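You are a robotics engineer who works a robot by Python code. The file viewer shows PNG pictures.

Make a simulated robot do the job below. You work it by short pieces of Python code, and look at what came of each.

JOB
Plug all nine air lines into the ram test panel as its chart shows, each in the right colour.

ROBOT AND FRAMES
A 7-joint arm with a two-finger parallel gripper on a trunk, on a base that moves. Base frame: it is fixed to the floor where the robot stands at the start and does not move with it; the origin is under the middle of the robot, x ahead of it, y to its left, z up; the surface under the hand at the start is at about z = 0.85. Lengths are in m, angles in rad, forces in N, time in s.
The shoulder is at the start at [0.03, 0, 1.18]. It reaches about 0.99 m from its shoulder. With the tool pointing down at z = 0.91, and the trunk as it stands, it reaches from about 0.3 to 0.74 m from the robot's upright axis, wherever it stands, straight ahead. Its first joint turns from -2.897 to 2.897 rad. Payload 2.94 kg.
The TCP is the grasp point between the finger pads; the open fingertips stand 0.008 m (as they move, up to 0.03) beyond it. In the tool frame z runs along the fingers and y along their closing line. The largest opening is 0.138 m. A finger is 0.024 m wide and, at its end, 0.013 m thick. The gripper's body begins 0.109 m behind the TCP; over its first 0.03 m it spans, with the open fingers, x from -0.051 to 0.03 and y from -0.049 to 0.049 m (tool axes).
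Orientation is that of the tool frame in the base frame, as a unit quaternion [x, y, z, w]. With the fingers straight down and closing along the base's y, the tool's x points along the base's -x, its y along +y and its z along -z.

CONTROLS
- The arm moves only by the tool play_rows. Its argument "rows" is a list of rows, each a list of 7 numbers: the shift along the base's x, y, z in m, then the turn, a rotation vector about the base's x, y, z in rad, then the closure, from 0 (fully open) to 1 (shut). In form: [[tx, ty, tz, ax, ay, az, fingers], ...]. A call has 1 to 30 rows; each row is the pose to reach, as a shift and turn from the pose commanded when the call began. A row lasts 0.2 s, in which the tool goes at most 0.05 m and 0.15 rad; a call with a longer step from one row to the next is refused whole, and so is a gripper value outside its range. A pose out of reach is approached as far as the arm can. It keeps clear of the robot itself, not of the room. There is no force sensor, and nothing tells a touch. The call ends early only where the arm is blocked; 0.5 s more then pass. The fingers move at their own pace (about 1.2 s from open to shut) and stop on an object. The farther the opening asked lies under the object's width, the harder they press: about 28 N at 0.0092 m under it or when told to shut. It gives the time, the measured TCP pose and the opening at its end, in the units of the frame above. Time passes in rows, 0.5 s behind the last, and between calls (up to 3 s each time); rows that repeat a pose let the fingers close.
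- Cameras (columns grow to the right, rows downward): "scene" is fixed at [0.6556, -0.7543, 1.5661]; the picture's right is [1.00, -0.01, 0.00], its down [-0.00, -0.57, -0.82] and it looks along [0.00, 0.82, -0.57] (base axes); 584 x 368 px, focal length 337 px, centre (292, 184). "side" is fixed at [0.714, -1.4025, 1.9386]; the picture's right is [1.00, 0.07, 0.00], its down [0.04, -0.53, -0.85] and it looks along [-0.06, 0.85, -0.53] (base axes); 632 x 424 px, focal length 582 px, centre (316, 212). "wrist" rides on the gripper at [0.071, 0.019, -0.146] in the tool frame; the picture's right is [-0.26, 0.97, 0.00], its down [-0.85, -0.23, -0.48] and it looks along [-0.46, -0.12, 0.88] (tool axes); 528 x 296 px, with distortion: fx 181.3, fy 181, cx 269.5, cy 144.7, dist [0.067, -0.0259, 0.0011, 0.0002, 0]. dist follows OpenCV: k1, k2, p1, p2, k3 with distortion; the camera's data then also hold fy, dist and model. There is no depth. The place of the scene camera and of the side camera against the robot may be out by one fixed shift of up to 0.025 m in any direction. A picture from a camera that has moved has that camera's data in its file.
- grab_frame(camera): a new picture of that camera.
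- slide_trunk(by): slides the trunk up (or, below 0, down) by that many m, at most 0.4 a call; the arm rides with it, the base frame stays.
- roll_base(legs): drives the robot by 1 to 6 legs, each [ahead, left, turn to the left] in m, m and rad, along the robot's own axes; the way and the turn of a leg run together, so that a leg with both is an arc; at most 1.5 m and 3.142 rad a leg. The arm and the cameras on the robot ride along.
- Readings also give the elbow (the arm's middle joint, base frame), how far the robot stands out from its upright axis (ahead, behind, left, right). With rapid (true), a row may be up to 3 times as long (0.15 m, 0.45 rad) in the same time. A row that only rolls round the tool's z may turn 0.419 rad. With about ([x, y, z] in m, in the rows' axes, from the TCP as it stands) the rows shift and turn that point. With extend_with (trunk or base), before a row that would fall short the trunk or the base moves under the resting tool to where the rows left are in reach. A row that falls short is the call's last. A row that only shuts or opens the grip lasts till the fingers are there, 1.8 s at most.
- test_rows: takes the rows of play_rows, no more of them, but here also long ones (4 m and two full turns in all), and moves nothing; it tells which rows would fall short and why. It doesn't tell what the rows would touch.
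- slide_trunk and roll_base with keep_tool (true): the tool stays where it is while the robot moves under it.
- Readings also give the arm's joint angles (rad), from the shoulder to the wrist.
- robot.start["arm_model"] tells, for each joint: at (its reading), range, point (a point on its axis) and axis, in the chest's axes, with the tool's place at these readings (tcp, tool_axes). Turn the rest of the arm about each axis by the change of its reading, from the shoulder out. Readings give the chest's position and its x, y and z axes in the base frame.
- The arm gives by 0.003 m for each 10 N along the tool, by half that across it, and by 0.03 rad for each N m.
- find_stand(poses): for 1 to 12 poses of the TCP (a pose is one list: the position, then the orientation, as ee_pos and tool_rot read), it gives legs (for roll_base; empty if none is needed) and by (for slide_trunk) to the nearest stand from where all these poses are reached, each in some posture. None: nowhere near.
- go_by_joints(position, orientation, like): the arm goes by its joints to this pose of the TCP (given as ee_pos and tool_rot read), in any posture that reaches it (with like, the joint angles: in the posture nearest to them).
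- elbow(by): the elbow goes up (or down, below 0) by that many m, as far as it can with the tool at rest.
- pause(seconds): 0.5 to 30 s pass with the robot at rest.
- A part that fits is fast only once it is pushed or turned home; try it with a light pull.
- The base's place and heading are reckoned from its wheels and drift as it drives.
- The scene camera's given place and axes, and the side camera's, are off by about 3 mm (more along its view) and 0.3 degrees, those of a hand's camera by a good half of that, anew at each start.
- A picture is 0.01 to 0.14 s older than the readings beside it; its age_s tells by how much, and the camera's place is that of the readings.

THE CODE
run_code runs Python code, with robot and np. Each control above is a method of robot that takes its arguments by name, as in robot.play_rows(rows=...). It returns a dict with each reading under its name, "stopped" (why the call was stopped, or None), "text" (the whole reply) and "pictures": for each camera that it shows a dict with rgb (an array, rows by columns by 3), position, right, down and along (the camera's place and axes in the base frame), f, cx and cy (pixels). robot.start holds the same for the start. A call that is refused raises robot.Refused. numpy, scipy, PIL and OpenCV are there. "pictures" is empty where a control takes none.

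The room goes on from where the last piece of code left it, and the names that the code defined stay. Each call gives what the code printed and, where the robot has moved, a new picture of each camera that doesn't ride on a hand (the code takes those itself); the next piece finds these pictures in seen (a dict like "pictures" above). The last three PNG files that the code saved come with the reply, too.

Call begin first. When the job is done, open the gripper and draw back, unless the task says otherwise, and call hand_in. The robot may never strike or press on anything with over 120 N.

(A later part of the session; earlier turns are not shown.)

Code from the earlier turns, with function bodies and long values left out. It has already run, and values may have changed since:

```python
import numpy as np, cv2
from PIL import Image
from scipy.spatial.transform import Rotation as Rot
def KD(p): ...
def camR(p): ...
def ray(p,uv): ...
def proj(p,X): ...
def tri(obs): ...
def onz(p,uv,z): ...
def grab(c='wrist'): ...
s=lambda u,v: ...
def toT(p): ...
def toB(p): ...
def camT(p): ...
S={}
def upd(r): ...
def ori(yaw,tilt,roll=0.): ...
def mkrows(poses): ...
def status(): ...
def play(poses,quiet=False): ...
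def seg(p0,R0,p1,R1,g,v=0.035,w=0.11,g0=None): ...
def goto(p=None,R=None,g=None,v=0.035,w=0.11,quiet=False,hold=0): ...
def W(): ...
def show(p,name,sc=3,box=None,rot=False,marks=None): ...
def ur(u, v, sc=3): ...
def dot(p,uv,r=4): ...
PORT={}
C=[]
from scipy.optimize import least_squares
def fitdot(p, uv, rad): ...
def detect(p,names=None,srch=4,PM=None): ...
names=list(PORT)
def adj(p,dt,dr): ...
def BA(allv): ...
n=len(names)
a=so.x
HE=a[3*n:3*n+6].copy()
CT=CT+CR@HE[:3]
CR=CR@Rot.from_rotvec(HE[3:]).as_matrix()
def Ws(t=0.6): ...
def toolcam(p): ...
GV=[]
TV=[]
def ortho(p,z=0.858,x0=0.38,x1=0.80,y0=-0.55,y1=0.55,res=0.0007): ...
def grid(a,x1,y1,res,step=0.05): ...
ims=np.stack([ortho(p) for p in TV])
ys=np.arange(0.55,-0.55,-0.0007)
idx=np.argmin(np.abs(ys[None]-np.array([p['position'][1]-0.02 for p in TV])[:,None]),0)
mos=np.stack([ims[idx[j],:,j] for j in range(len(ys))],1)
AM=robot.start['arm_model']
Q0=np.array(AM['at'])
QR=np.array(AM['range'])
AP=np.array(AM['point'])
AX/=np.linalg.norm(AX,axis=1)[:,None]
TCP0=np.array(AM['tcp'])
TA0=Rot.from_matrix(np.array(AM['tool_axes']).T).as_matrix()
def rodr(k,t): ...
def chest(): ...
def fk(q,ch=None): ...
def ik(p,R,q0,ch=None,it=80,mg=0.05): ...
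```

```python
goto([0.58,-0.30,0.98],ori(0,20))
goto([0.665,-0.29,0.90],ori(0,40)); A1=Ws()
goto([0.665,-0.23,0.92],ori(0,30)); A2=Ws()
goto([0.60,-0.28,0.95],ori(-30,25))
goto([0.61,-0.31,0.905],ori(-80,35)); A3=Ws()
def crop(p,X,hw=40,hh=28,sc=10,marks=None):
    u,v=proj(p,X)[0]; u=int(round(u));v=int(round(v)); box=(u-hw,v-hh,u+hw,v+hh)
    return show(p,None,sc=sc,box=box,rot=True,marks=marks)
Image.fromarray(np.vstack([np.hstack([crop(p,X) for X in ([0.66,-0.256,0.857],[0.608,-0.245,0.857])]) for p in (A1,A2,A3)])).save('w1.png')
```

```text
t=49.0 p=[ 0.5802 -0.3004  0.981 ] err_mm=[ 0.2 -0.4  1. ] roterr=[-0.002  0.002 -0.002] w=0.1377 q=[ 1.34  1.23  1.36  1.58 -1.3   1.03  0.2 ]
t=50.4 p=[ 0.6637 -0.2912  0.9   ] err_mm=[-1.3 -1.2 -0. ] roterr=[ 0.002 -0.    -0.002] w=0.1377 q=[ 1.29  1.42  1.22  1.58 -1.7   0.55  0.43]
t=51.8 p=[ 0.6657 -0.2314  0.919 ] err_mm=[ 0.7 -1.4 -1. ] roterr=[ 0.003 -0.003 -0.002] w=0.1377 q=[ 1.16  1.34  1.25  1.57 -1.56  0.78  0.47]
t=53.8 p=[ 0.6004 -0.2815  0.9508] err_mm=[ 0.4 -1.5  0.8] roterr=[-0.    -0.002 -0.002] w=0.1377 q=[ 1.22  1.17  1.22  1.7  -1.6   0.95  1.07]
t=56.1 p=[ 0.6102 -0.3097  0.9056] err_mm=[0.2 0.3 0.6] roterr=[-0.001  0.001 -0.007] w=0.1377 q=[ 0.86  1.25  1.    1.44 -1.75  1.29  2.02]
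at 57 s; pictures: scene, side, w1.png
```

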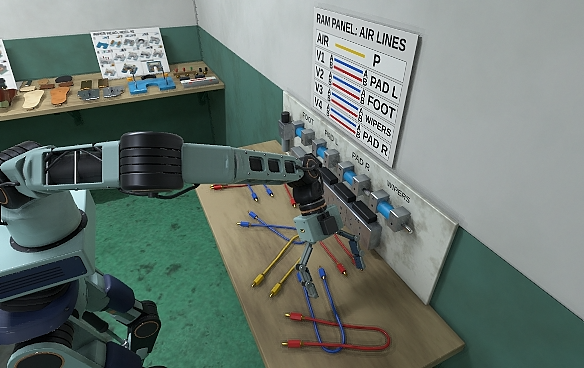

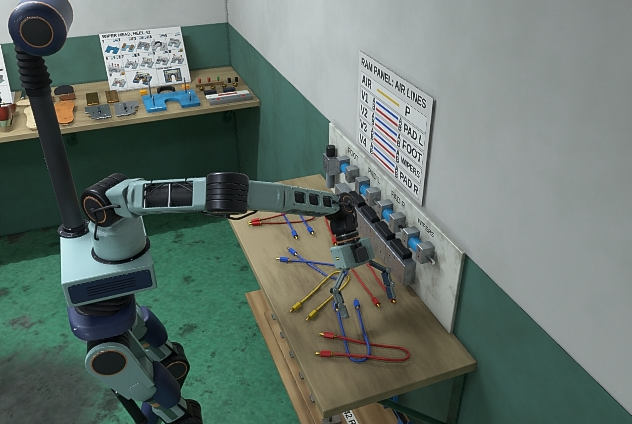

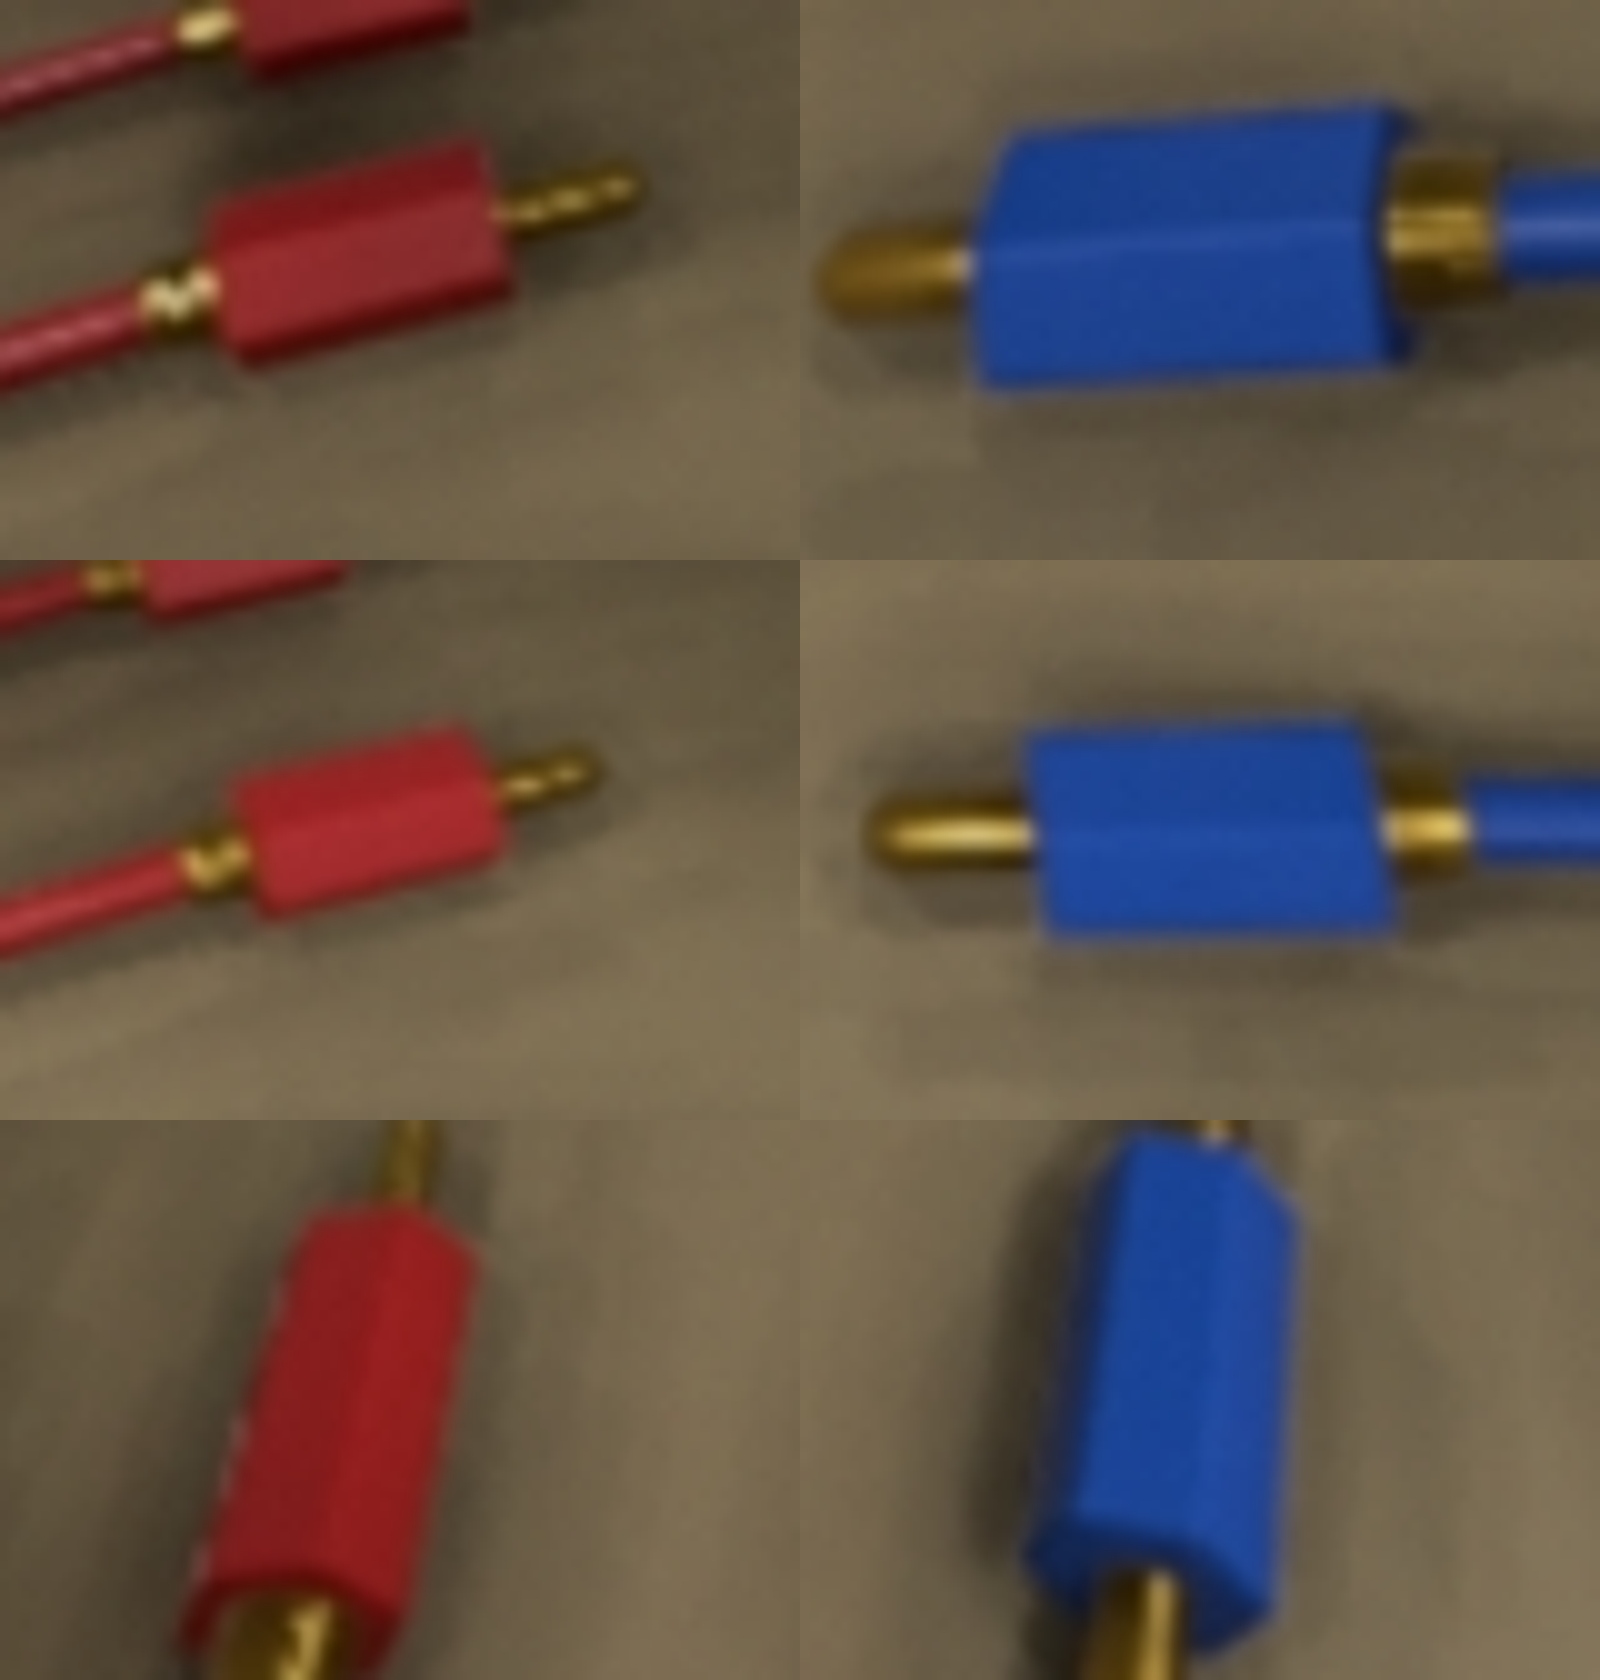

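```python
from scipy.spatial import ConvexHull
SH=dict(L=0.025,AF=0.014,PL=0.014,PR=0.003,FL=0.007,FR=0.0045,HR=0.003)
def chroma(rgb,col):
    f=rgb.astype(np.float32); R,G,B=f[...,0],f[...,1],f[...,2]; s_=R+G+B+15
    if col=='r': return (R-G)/s_
    if col=='b': return (B-0.5*G-0.5*R)/s_
    return (0.5*R+0.5*G-B)/s_
def plugR(yaw,pitch,roll): return Rot.from_euler('ZYX',[yaw,-pitch,roll]).as_matrix()
def ring(x,r,n=12,ph=0): t=np.arange(n)*2*np.pi/n+ph; return np.c_[np.full(n,x),r*np.cos(t),r*np.sin(t)]
def parts(sh):
    L=sh['L']; rc=sh['AF']/np.sqrt(3); pr=sh['PR']; e=L/2+sh['PL']
    return dict(body=np.r_[ring(-L/2,rc,6),ring(L/2,rc,6)],
      pin=np.r_[ring(L/2,pr),ring(e-pr,pr),ring(e-pr*0.5,pr*0.866),ring(e-pr*0.134,pr*0.5),[[e,0,0]]],
      fer=np.r_[ring(-L/2,sh['FR']),ring(-L/2-sh['FL'],sh['FR'])],
      hose=np.r_[ring(-L/2-sh['FL'],sh['HR']),ring(-L/2-sh['FL']-0.02,sh['HR'])])
def hull(p,P):
    uv=proj(p,P); return uv[ConvexHull(uv).vertices]
def sdist(h,px):
    e=np.roll(h,-1,0)-h; nrm=np.c_[e[:,1],-e[:,0]]/(np.linalg.norm(e,axis=1)[:,None]+1e-12)
    return (px@nrm.T-(h*nrm).sum(1)).max(1)
def sig(d,b=0.45): return 1/(1+np.exp(np.clip(d/b,-30,30)))
def fingers_hulls(p,mg=0.0):
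    # rough outline of both fingertips (only valid for openings under about 0.07)
    w=p['w']/2; tc=toolcam(p); zt=0.030-(0.004 if w>0.025 else 0)-(0.018 if w>0.05 else 0); hs=[]
    for sg in (-1,1):
        hs.append(hull(tc,[[x,sg*y,z] for x in (-.012,.012) for y in (w,w+0.013) for z in (zt,zt-0.065)]))
        hs.append(hull(tc,[[x,sg*y,z] for x in (-.012,.014) for y in (w+0.004,w+0.026) for z in (zt-0.026,zt-0.075)]))
    return hs
def fitplug(views,col,c0,yaw0,pitch0=0.,roll0=0.,sd=(0.01,0.01,0.001,0.3,0.03,0.05),shape=False,sh=None,occl=True,prior=None,iters=(1.5,0.8,0.5)):
    sh=dict(sh or SH); a=np.r_[c0,np.radians([yaw0,pitch0,roll0])]; a0=a.copy() if prior is None else np.array(prior,float); sd=np.array(sd)
    if shape: a=np.r_[a,sh['L'],sh['AF']]
    def geo(a):
        s2=dict(sh)
        if shape: s2['L'],s2['AF']=a[6:8]
        R=plugR(*a[3:6]); return {k:v@R.T+a[:3] for k,v in parts(s2).items()}
    for b in iters:
        G=geo(a); data=[]
        for p in views:
            h=hull(p,G['body']); mg=3+b*5; lo=np.clip(np.floor(h.min(0)-mg),0,[527,295]).astype(int); hi=np.clip(np.ceil(h.max(0)+mg),0,[527,295]).astype(int)
            yy,xx=np.mgrid[lo[1]:hi[1]+1,lo[0]:hi[0]+1]; px=np.c_[xx.ravel(),yy.ravel()].astype(float); c=chroma(p['rgb'],col)[yy,xx].ravel()
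            d=sdist(h,px); keep=(d<mg)&(sdist(hull(p,G['hose']),px)>1.5)
            fe=sdist(hull(p,G['fer']),px); keep&=(fe>0.8)
            if col=='y': keep&=(sdist(hull(p,G['pin']),px)>1)|(d<-1)
            if occl and 'w' in p:
                for fh in fingers_hulls(p): keep&=sdist(fh,px)>1.2
            if (keep&(d<0)).sum()<8: continue
            fg=np.percentile(c[keep&(d<0)],75); bg=np.percentile(c[keep&(d>0)],40)
            data.append((p,px[keep],np.clip(((c[keep]-bg)/(fg-bg)-0.5)*1.2+0.5,0,1)))
        def f(a):
            G=geo(a); return np.concatenate([(sig(sdist(hull(p,G['body']),px),b)-al)/0.3 for p,px,al in data]+[(a[:6]-a0)/sd])
        so=least_squares(f,a,x_scale=np.r_[[1e-3]*3,[0.05]*3,[1e-3]*(len(a)-6)],loss='soft_l1',max_nfev=25); a=so.x
    return a,np.sqrt(np.mean(so.fun**2))*0.3,geo(a)
def drawplug(p,G,hw=40,hh=28,sc=8,marks=None,cen=None):
    X=G['body'].mean(0) if cen is None else cen
    u,v=np.round(proj(p,X)[0]).astype(int); box=(u-hw,v-hh,u+hw,v+hh); a=show(p,None,sc=sc,box=box,marks=marks).copy()
    for k in ('body','pin','fer'):
        h=(hull(p,G[k])-box[:2]+.5)*sc-.5; cv2.polylines(a,[np.round(h).astype(np.int32)],True,(255,255,255),1)
    return a[::-1,::-1]
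rows=[]
for col,c0,yw in [('r',[0.66,-0.256,0.857],-90),('b',[0.606,-0.245,0.857],76)]:
    a_,e,G=fitplug([A1,A2,A3],col,c0,yw,sd=(.01,.01,.01,.3,.2,.3),shape=True,iters=(2,1.5,0.8,0.5,0.5)); print(a_[:3],np.degrees(a_[3:6]),a_[6:],e)
    rows.append(np.vstack([drawplug(p,G,sc=9) for p in (A1,A2,A3)]))
Image.fromarray(np.hstack(rows)).save('w1.png')
```

```text
[ 0.6634 -0.2538  0.8571] [-91.3247  -0.999   -0.3606] [0.0254 0.0133] 0.08975535343883062
[ 0.6089 -0.246   0.858 ] [74.8992  0.9548 -0.5702] [0.025  0.0132] 0.16320554674302024
at 57 s; pictures: w1.png
```

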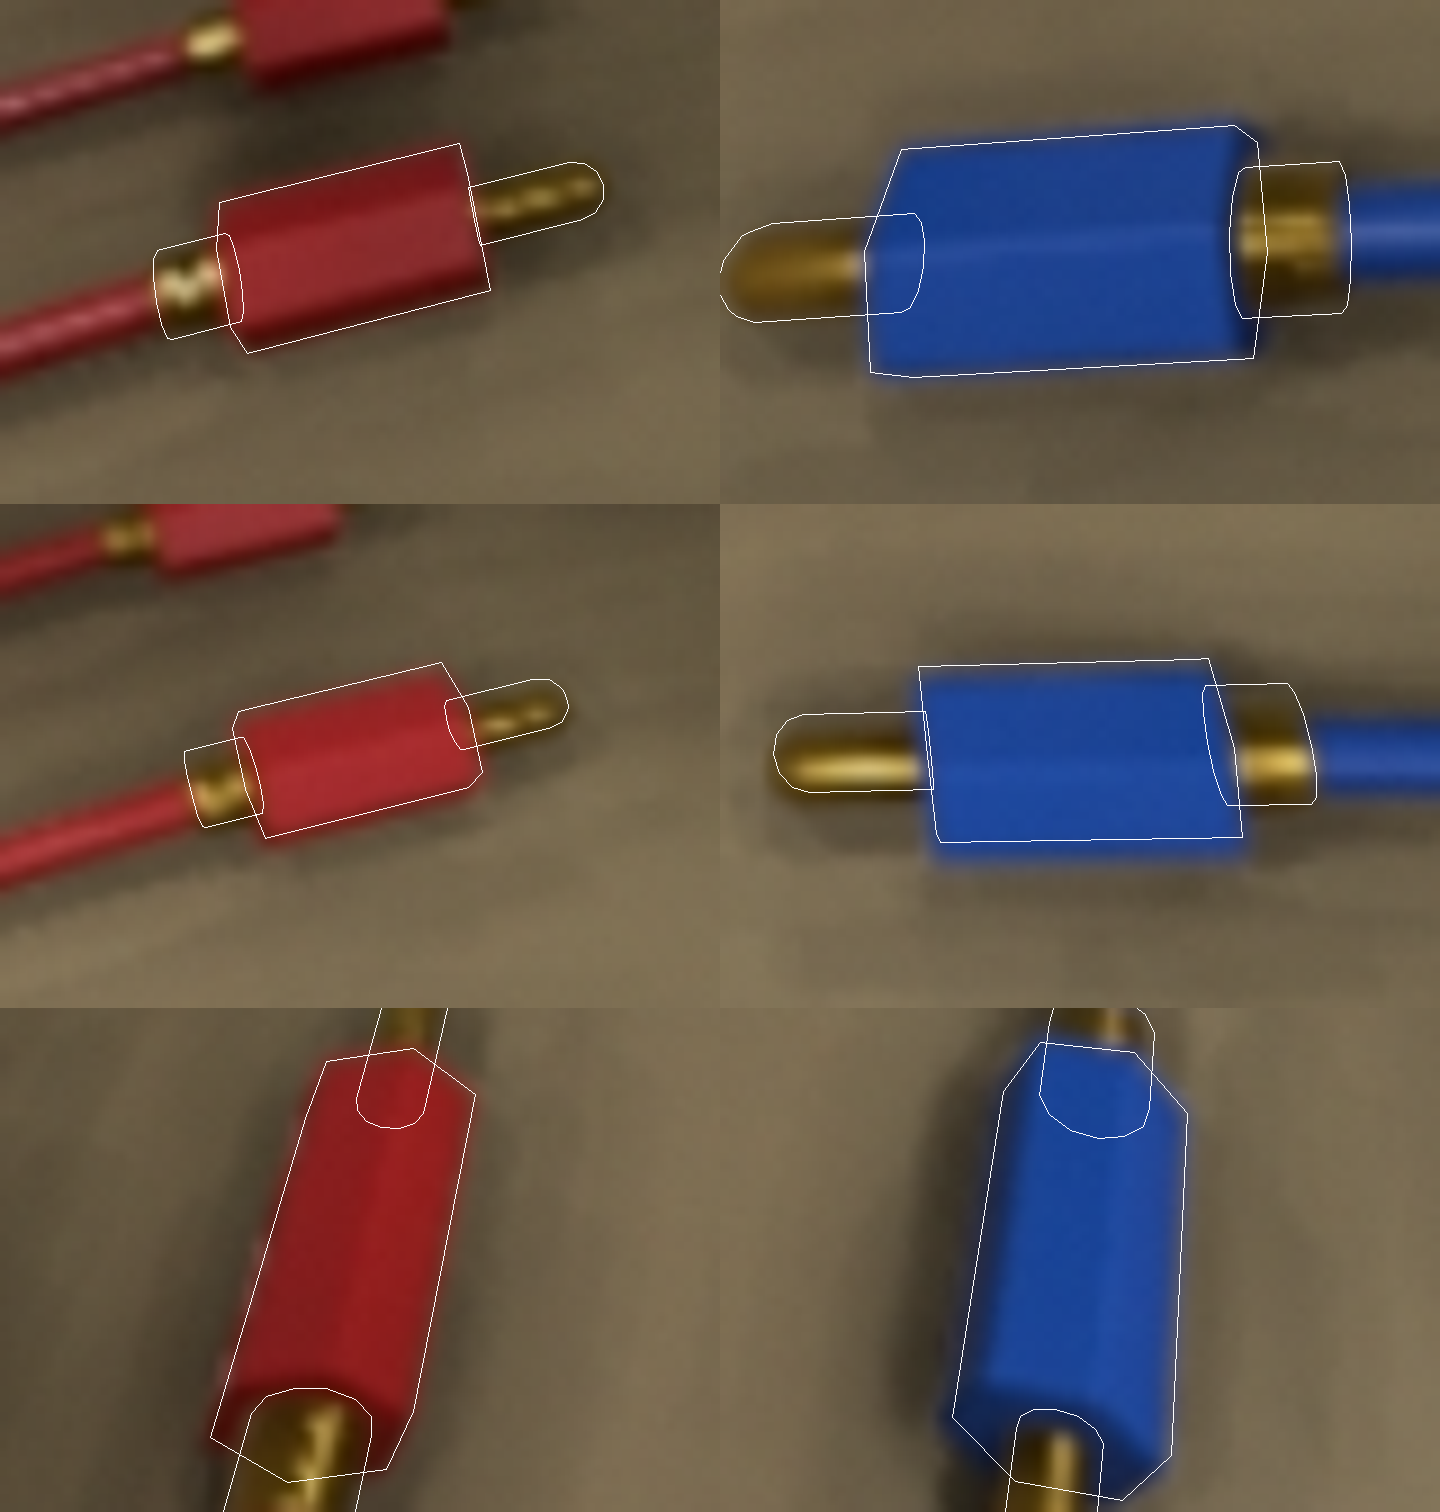

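```python
SH.update(L=0.025,AF=0.0133,PR=0.0029)
ZP=0.8575; TILT=20
def gw(w): return float(np.clip(1-w/0.1378,0,1))
def Ws(t=0.5):
    if t: upd(robot.pause(seconds=t))
    p=camT(robot.grab_frame(camera='wrist')['pictures']['wrist']); p=adj(p,HE[:3],HE[3:])
    R1=Rot.from_matrix(camR(p)@CR.T); R=Rot.concatenate([R1,Rot.from_matrix(S['R'])]).mean([0.7,0.3]).as_matrix()
    tp=0.5*(p['position']-R@CT)+0.5*S['p']
    p['tp']=tp; p['tR']=R; p['position']=tp+R@CT; p['right'],p['down'],p['along']=(R@CR).T; p['w']=S['w']; p['q']=S['q'].copy(); return p
def grasp_pose(c,yaw,tilt=None,fwd=0.0095,low=0.0055,pitch=0.):
    tilt=TILT if tilt is None else tilt
    R=ori(yaw,tilt+pitch); Rp=plugR(np.radians(yaw),np.radians(pitch),0); t=np.radians(tilt)
    corner=np.array(c)+Rp@np.array([fwd-0.024*np.cos(t),0,-low])
    return corner-R@np.array([0.012,0,0.030]),R
def servo(p,R,n=3,tol=0.0006,rt=0.005,verbose=False):
    for i in range(n+1):
        v=Ws(); e=p-v['tp']; er=Rot.from_matrix(R@v['tR'].T).as_rotvec()
        if verbose: print('   servo',np.round(e*1000,1),np.round(er,3))
        if (np.abs(e).max()<tol and np.linalg.norm(er)<rt) or i==n: break
        goto(S['cp']+np.clip(e,-0.006,0.006),Rot.from_rotvec(er*0.8).as_matrix()@S['cR'],quiet=True)
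    return v
def pr(a): return f"c={np.round(a[:3],4)} ypr={np.round(np.degrees(a[3:6]),1)}"
c=np.array([0.6634,-0.2538,ZP]); yaw=-91.3
p,R=grasp_pose(c,yaw)
goto(S['cp']+[0,0,0.03]); goto(g=gw(0.036))
goto(p+[0,0,0.05],R); goto(p+[0,0,0.02],R)
v=servo(p+[0,0,0.02],R,verbose=True)
a_,e,G=fitplug([v],'r',c,yaw,sd=(.01,.01,.0002,.3,.005,.02)); print(pr(a_),e)
Image.fromarray(drawplug(v,G,60,45,8)).save('w1.png')
```

```text
t=57.3 p=[ 0.6112 -0.3116  0.935 ] err_mm=[ 1.2 -1.6 -0. ] roterr=[-0.     0.001  0.   ] w=0.1377 q=[ 0.88  1.2   1.04  1.45 -1.72  1.32  1.98]
t=58.4 p=[ 0.6111 -0.3116  0.9354] err_mm=[ 1.1 -1.6  0.4] roterr=[ 0.001  0.003 -0.005] w=0.0352 q=[ 0.88  1.2   1.04  1.45 -1.72  1.32  1.98]
t=59.5 p=[ 0.6657 -0.243   0.9333] err_mm=[ 2.  -1.2 -1. ] roterr=[-0.005  0.001 -0.001] w=0.0358 q=[ 0.68  1.33  1.14  1.02 -1.48  1.45  1.89]
t=60.1 p=[ 0.6649 -0.2422  0.9038] err_mm=[ 1.2 -0.4 -0.5] roterr=[-0.007 -0.     0.001] w=0.0358 q=[ 0.68  1.37  1.13  1.02 -1.51  1.42  1.91]
   servo [-1.6  0.8 -0.1] [ 0.007  0.001 -0.001]
   servo [ 0.2 -1.1 -0.4] [-0.004 -0.003 -0.001]
   servo [ 0.6  1.7 -0.8] [-0.004 -0.002 -0.002]
   servo [0.6 0.2 0.6] [-0.001  0.006  0.006]
c=[ 0.6626 -0.2547  0.8574] ypr=[-91.5  -0.1   0.9] 0.06956183514317543
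at 64 s; pictures: scene, side, w1.png
```

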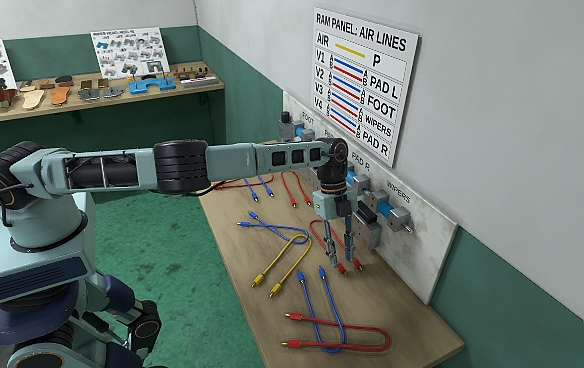

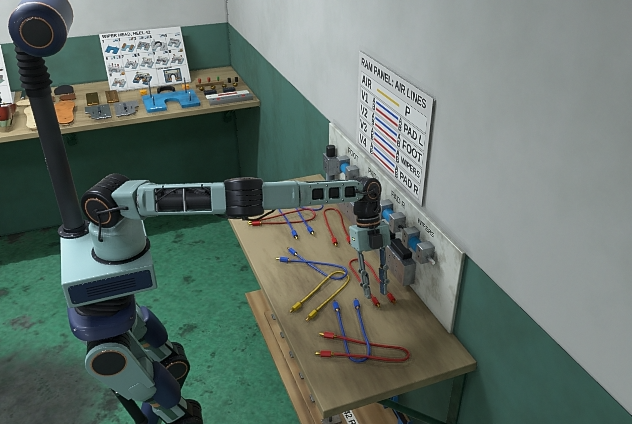

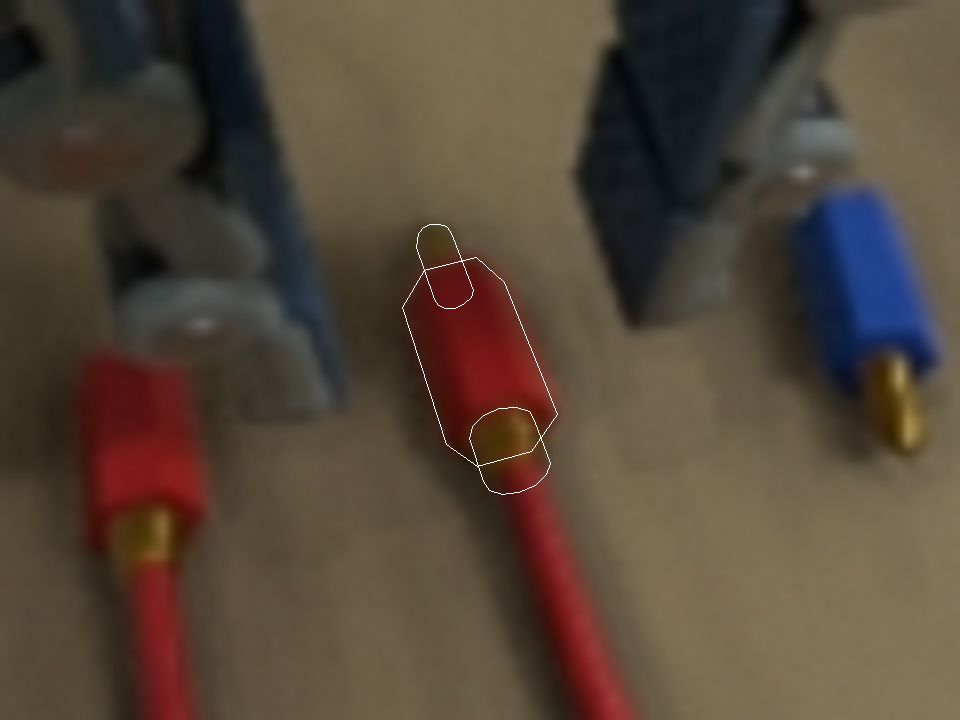

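```python
def servo(p,R,n=2,tol=0.0008,rt=0.008,verbose=False,gain=0.7):
    for i in range(n+1):
        v=Ws(); e=p-v['tp']; er=Rot.from_matrix(R@v['tR'].T).as_rotvec()
        if verbose: print('   servo',np.round(e*1000,1),np.round(er,3))
        if (np.abs(e).max()<tol and np.linalg.norm(er)<rt) or i==n: break
        goto(S['cp']+np.clip(e*gain,-0.006,0.006),Rot.from_rotvec(er*0.5).as_matrix()@S['cR'],quiet=True)
    return v
def intool(v,a):
    return (a[:3]-v['tp'])@v['tR'], v['tR'].T@plugR(*a[3:6])
c=np.array([0.6629,-0.2545,ZP]); yaw=-91.4
p0=p+[0,0,0.02]; p,R=grasp_pose(c,yaw)
goto(S['cp']+p-p0,v=0.01)
v1=servo(p,R,verbose=True)
a1,e,G1=fitplug([v1],'r',c,yaw,sd=(.01,.01,.0002,.3,.005,.02)); print(pr(a1),e,intool(v1,a1)[0])
goto(g=gw(0.019)); goto(g=1.0,hold=2)
v2=Ws(); print(status())
a2,e,G2=fitplug([v2],'r',a1[:3]+[0,0,0.001],yaw,roll0=30,sd=(.01,.01,.0002,.05,.005,.3)); print(pr(a2),e,intool(v2,a2)[0])
Image.fromarray(np.hstack([drawplug(v1,G1,32,32,12),drawplug(v2,G2,32,32,12)])).save('w1.png')
```

```text
t=64.7 p=[ 0.6624 -0.2421  0.8832] err_mm=[-0.  -1.   0.2] roterr=[ 0.002 -0.003 -0.003] w=0.0358 q=[ 0.68  1.4   1.11  1.03 -1.51  1.38  1.93]
   servo [ 0.2 -0.3  1. ] [-0.     0.006  0.004]
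   servo [0.7 0.1 1. ] [ 0.008  0.002 -0.004]
   servo [ 0.3 -0.1 -0.5] [ 0.001 -0.002  0.003]
c=[ 0.6633 -0.2531  0.8574] ypr=[-90.6  -0.1   0.7] 0.07337535215819534 [-0.0007  0.0008  0.0294]
t=67.8 p=[ 0.6632 -0.2422  0.8854] err_mm=[ 0.2 -0.9  1.1] roterr=[-0.003  0.002 -0.002] w=0.0189 q=[ 0.68  1.4   1.1   1.02 -1.5   1.39  1.92]
t=69.0 p=[ 0.6632 -0.2422  0.8853] err_mm=[ 0.2 -0.9  1. ] roterr=[-0.003  0.002 -0.002] w=0.0162 q=[ 0.68  1.4   1.1   1.02 -1.5   1.39  1.92]
t=69.5 p=[ 0.6632 -0.2422  0.8853] err_mm=[ 0.2 -0.9  1. ] roterr=[-0.003  0.002 -0.002] w=0.0162 q=[ 0.68  1.4   1.1   1.02 -1.5   1.39  1.92]
c=[ 0.6647 -0.2534  0.8584] ypr=[-86.6  -0.   38.1] 0.08045838330877672 [-0.0012  0.0022  0.0286]
at 70 s; pictures: scene, side, w1.png
```

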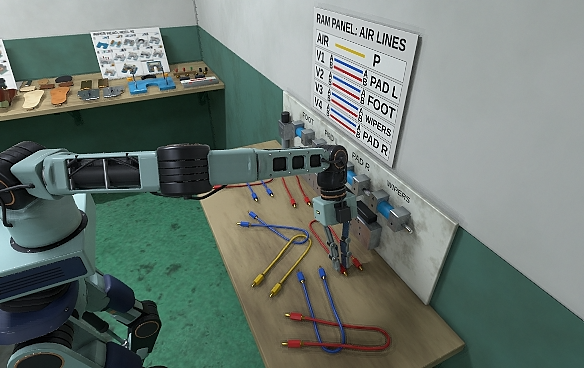

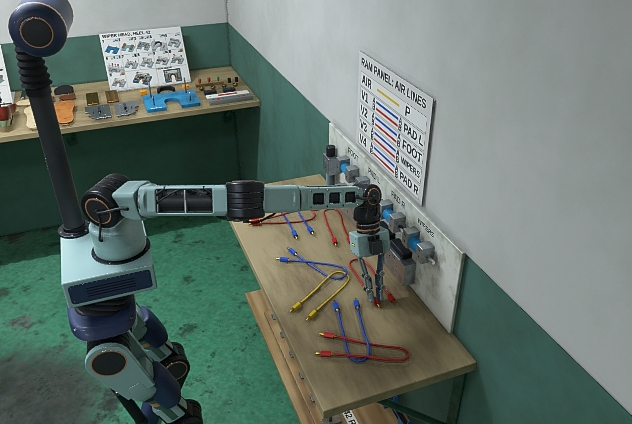

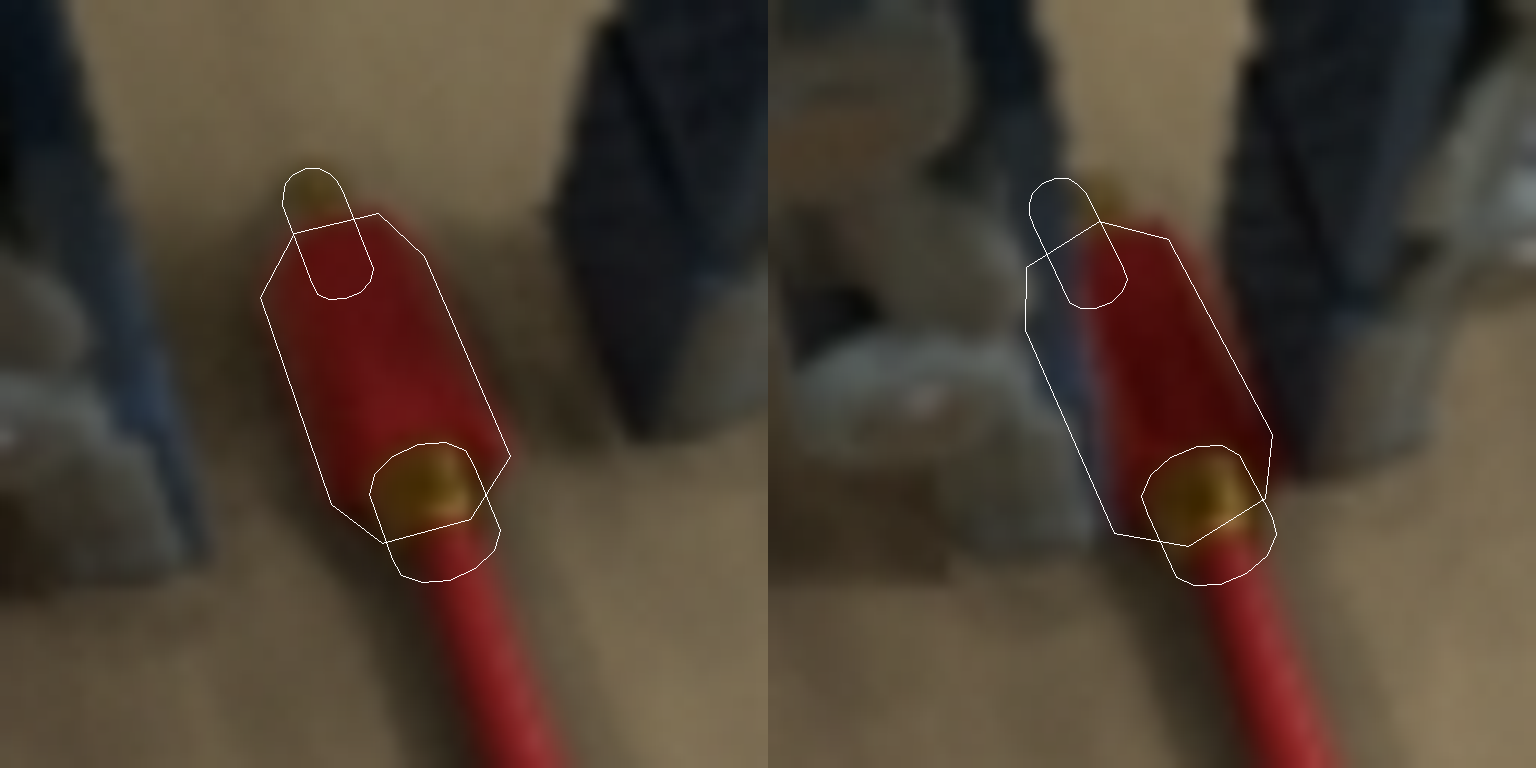

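```python
SH.update(L=0.0255,AF=0.0137)
def big(name='scene',box=(190,120,470,368),sc=5,fn='s1',p=None):
    p=p or camT(grab(name)); show(p,fn,sc=sc,box=box); return p
goto(S['cp']+[0,0,0.05],v=0.02)
v3=Ws(); big(fn='s0')
goto([0.66,-0.25,0.95],ori(0,TILT))
v4=Ws(); big(); show(v4,'w1',rot=True); print(status())
```

```text
t=70.6 p=[ 0.6638 -0.2427  0.9344] err_mm=[ 0.9 -1.5  0.1] roterr=[-0.003  0.002 -0.002] w=0.0162 q=[ 0.69  1.33  1.15  1.02 -1.48  1.46  1.89]
t=74.6 p=[ 0.6602 -0.2517  0.9513] err_mm=[ 0.2 -1.7  1.3] roterr=[-0.003 -0.004 -0.002] w=0.0162 q=[ 1.1   1.37  1.39  1.38 -1.43  1.09  0.27]
t=75.1 p=[ 0.6602 -0.2516  0.9512] err_mm=[ 0.2 -1.6  1.2] roterr=[-0.003 -0.004 -0.002] w=0.0162 q=[ 1.1   1.37  1.39  1.38 -1.43  1.09  0.28]
at 75 s; pictures: scene, side, s0.png, s1.png, w1.png
```

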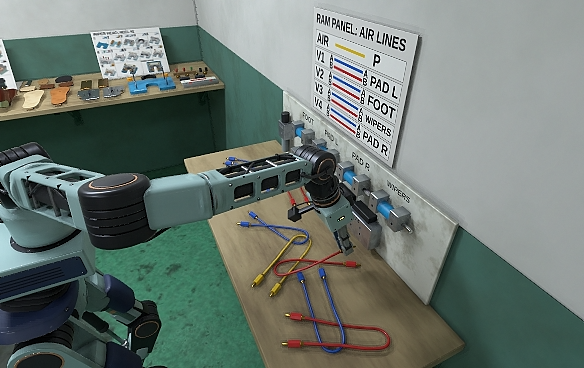

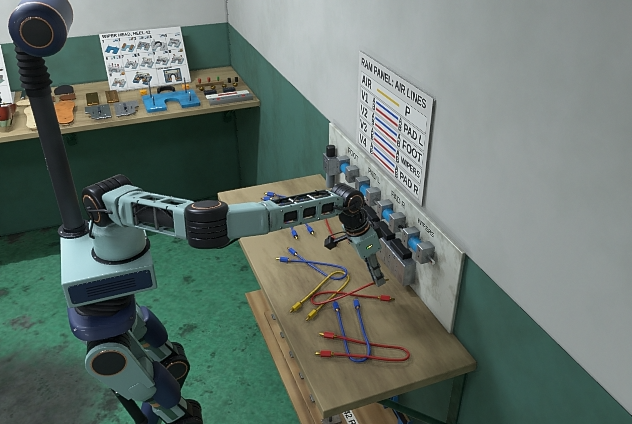

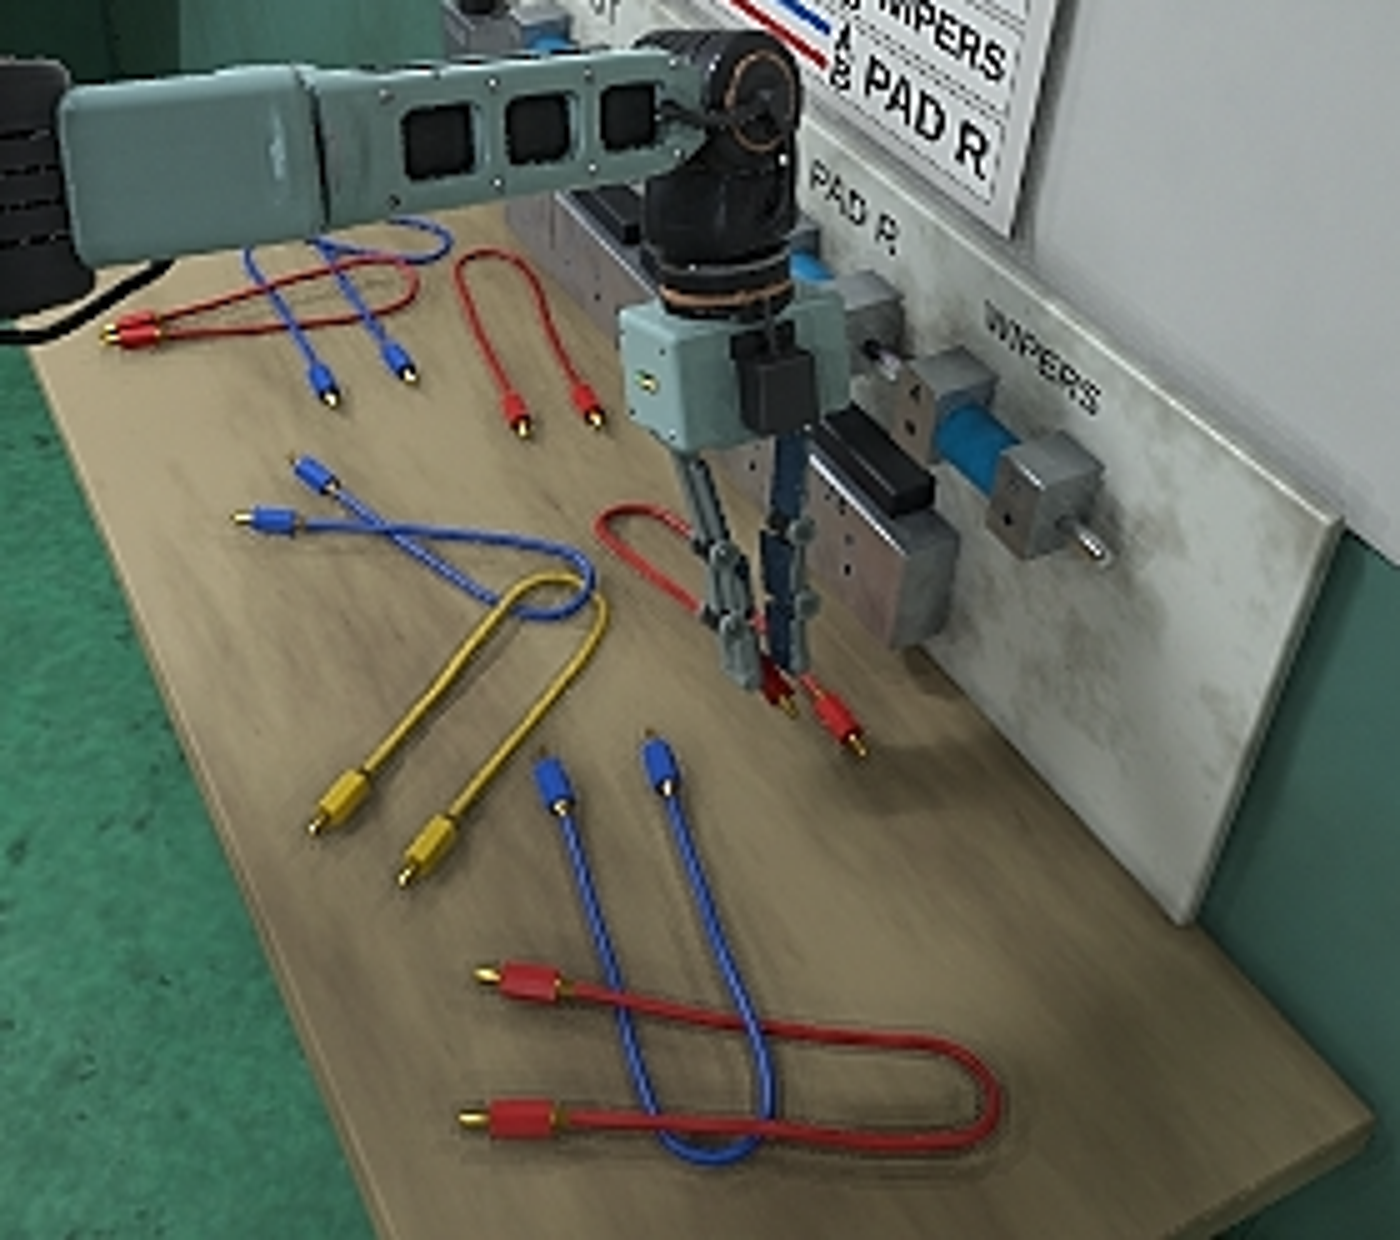

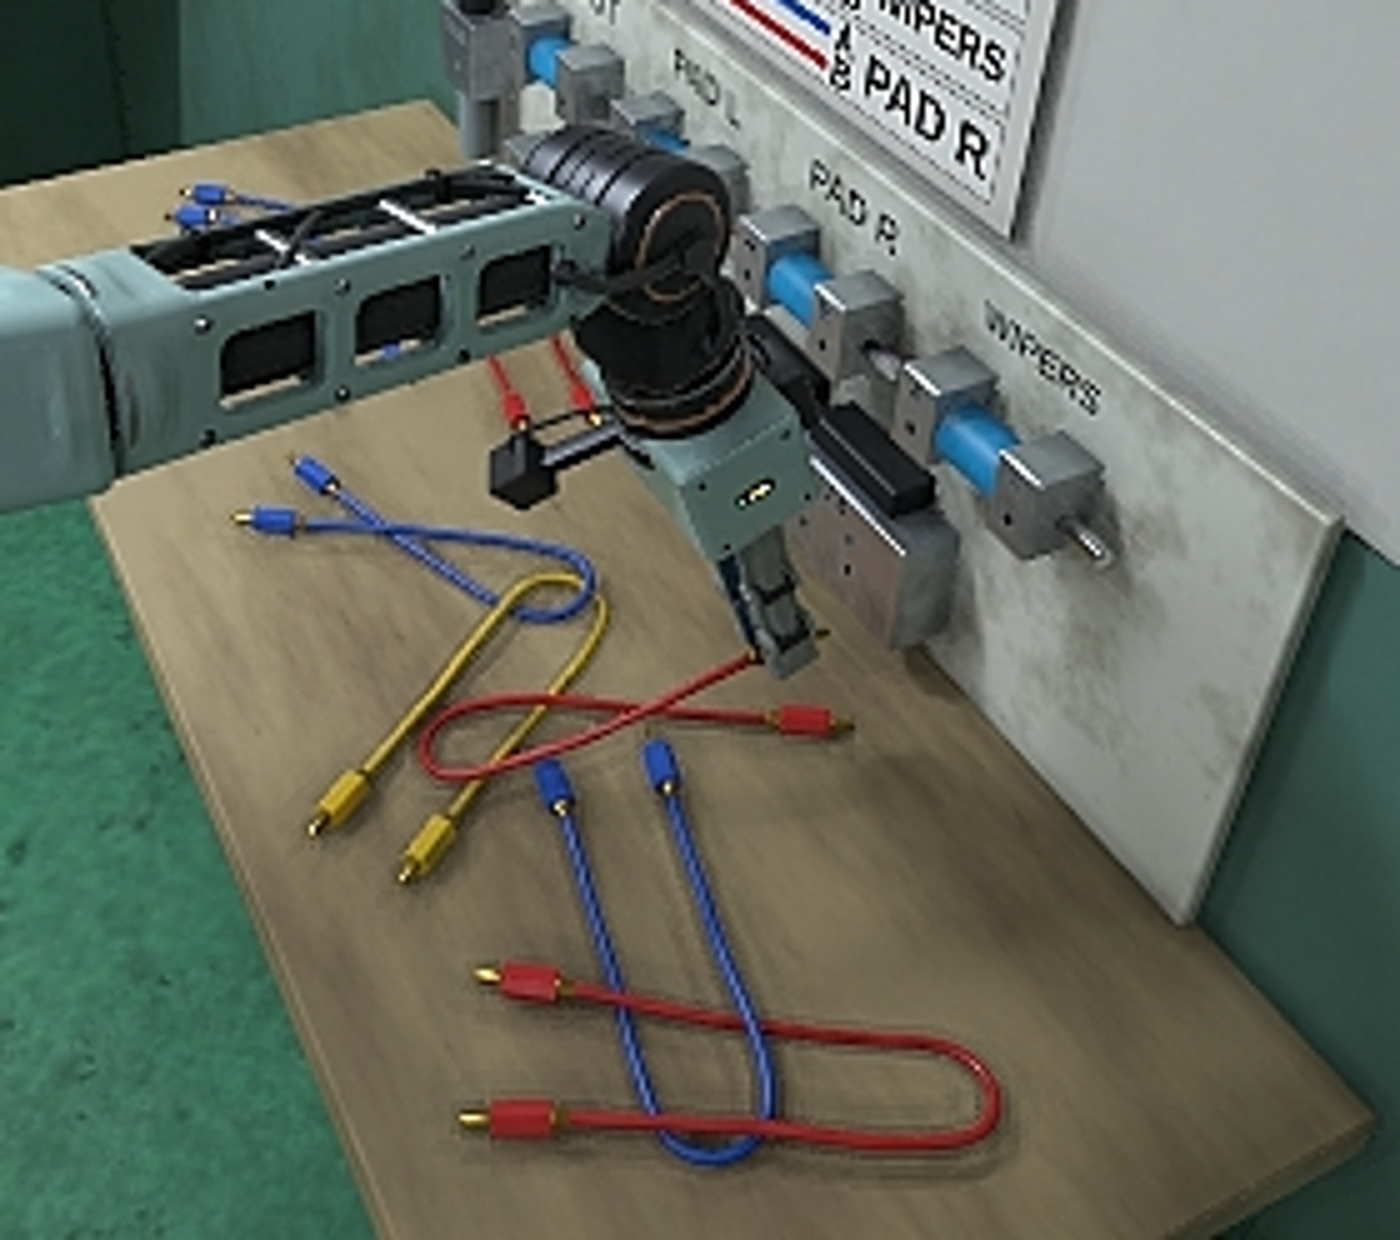

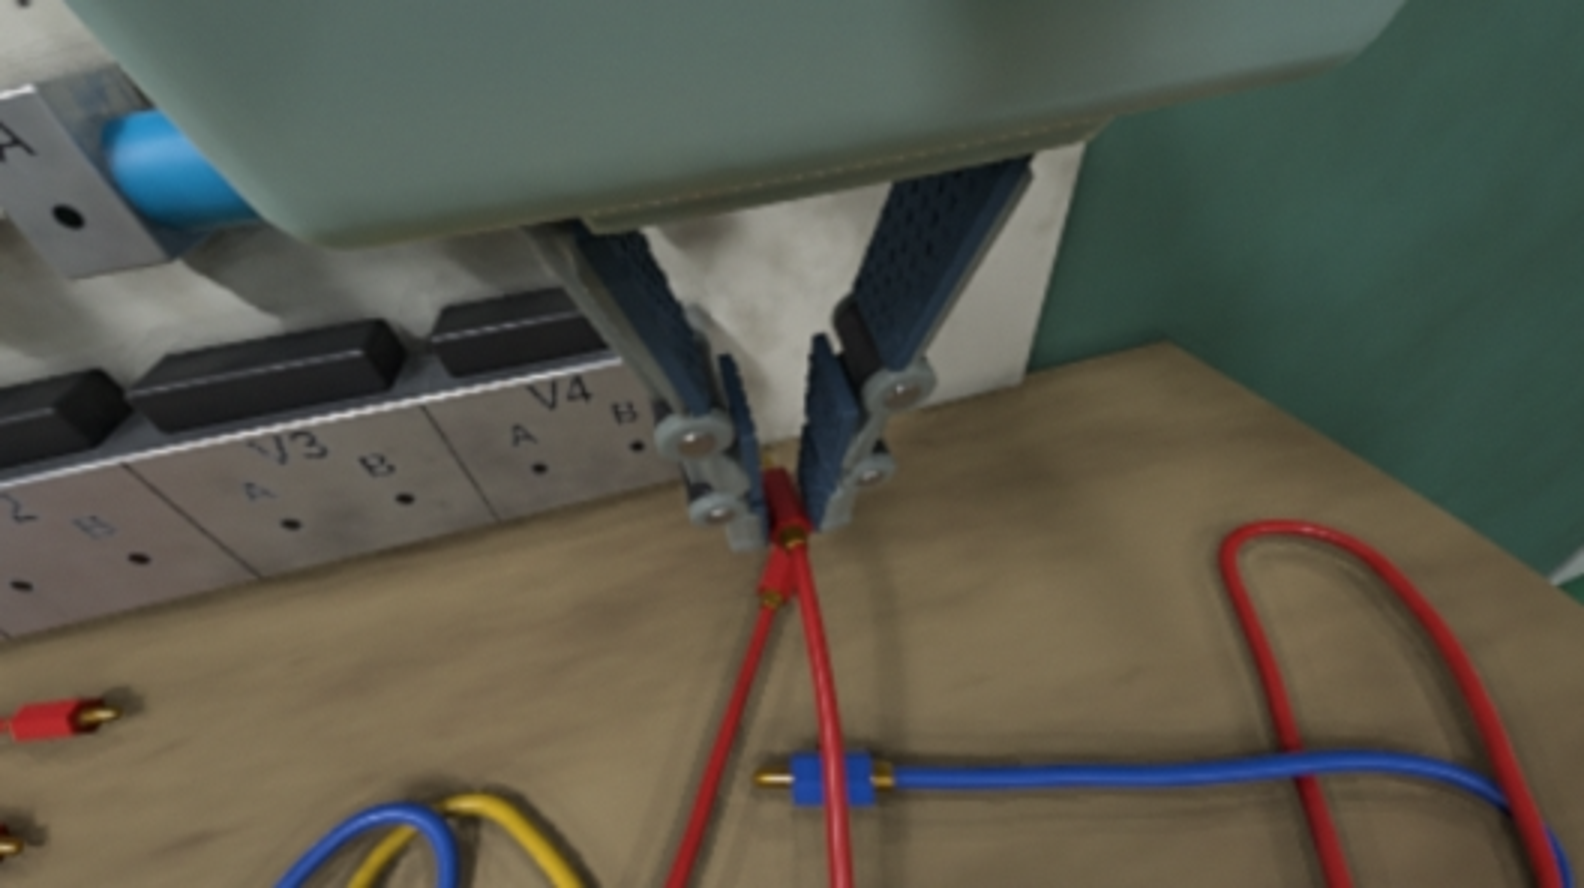

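```python
ims=[]
for y in [-0.16,-0.22,-0.30]:
    goto([0.675,y,0.93]); v=Ws()
    ims.append(grid(ortho(v,0.858,0.5,0.8,-0.42,-0.02,0.0006),0.8,-0.02,0.0006))
    ims.append(cv2.resize(camT(grab('scene'))['rgb'][180:368,220:470],ims[-1].shape[1::-1],interpolation=cv2.INTER_CUBIC))
Image.fromarray(np.vstack([np.hstack(ims[i:i+2]) for i in (0,2,4)])).save('w1.png')
```

```text
t=76.1 p=[ 0.6738 -0.1636  0.9284] err_mm=[-1.2 -3.6 -1.6] roterr=[-0.004 -0.004 -0.006] w=0.0162 q=[ 0.98  1.35  1.33  1.47 -1.5   1.05  0.5 ]
t=77.5 p=[ 0.6737 -0.2229  0.9301] err_mm=[-1.3 -2.9  0.1] roterr=[-0.003 -0.004 -0.002] w=0.0162 q=[ 1.03  1.38  1.34  1.37 -1.44  1.06  0.33]
t=79.2 p=[ 0.673  -0.3012  0.9294] err_mm=[-2.  -1.2 -0.6] roterr=[-0.001 -0.005 -0.004] w=0.0162 q=[ 1.08  1.43  1.38  1.19 -1.4   1.09  0.1 ]
at 80 s; pictures: scene, side, w1.png
```

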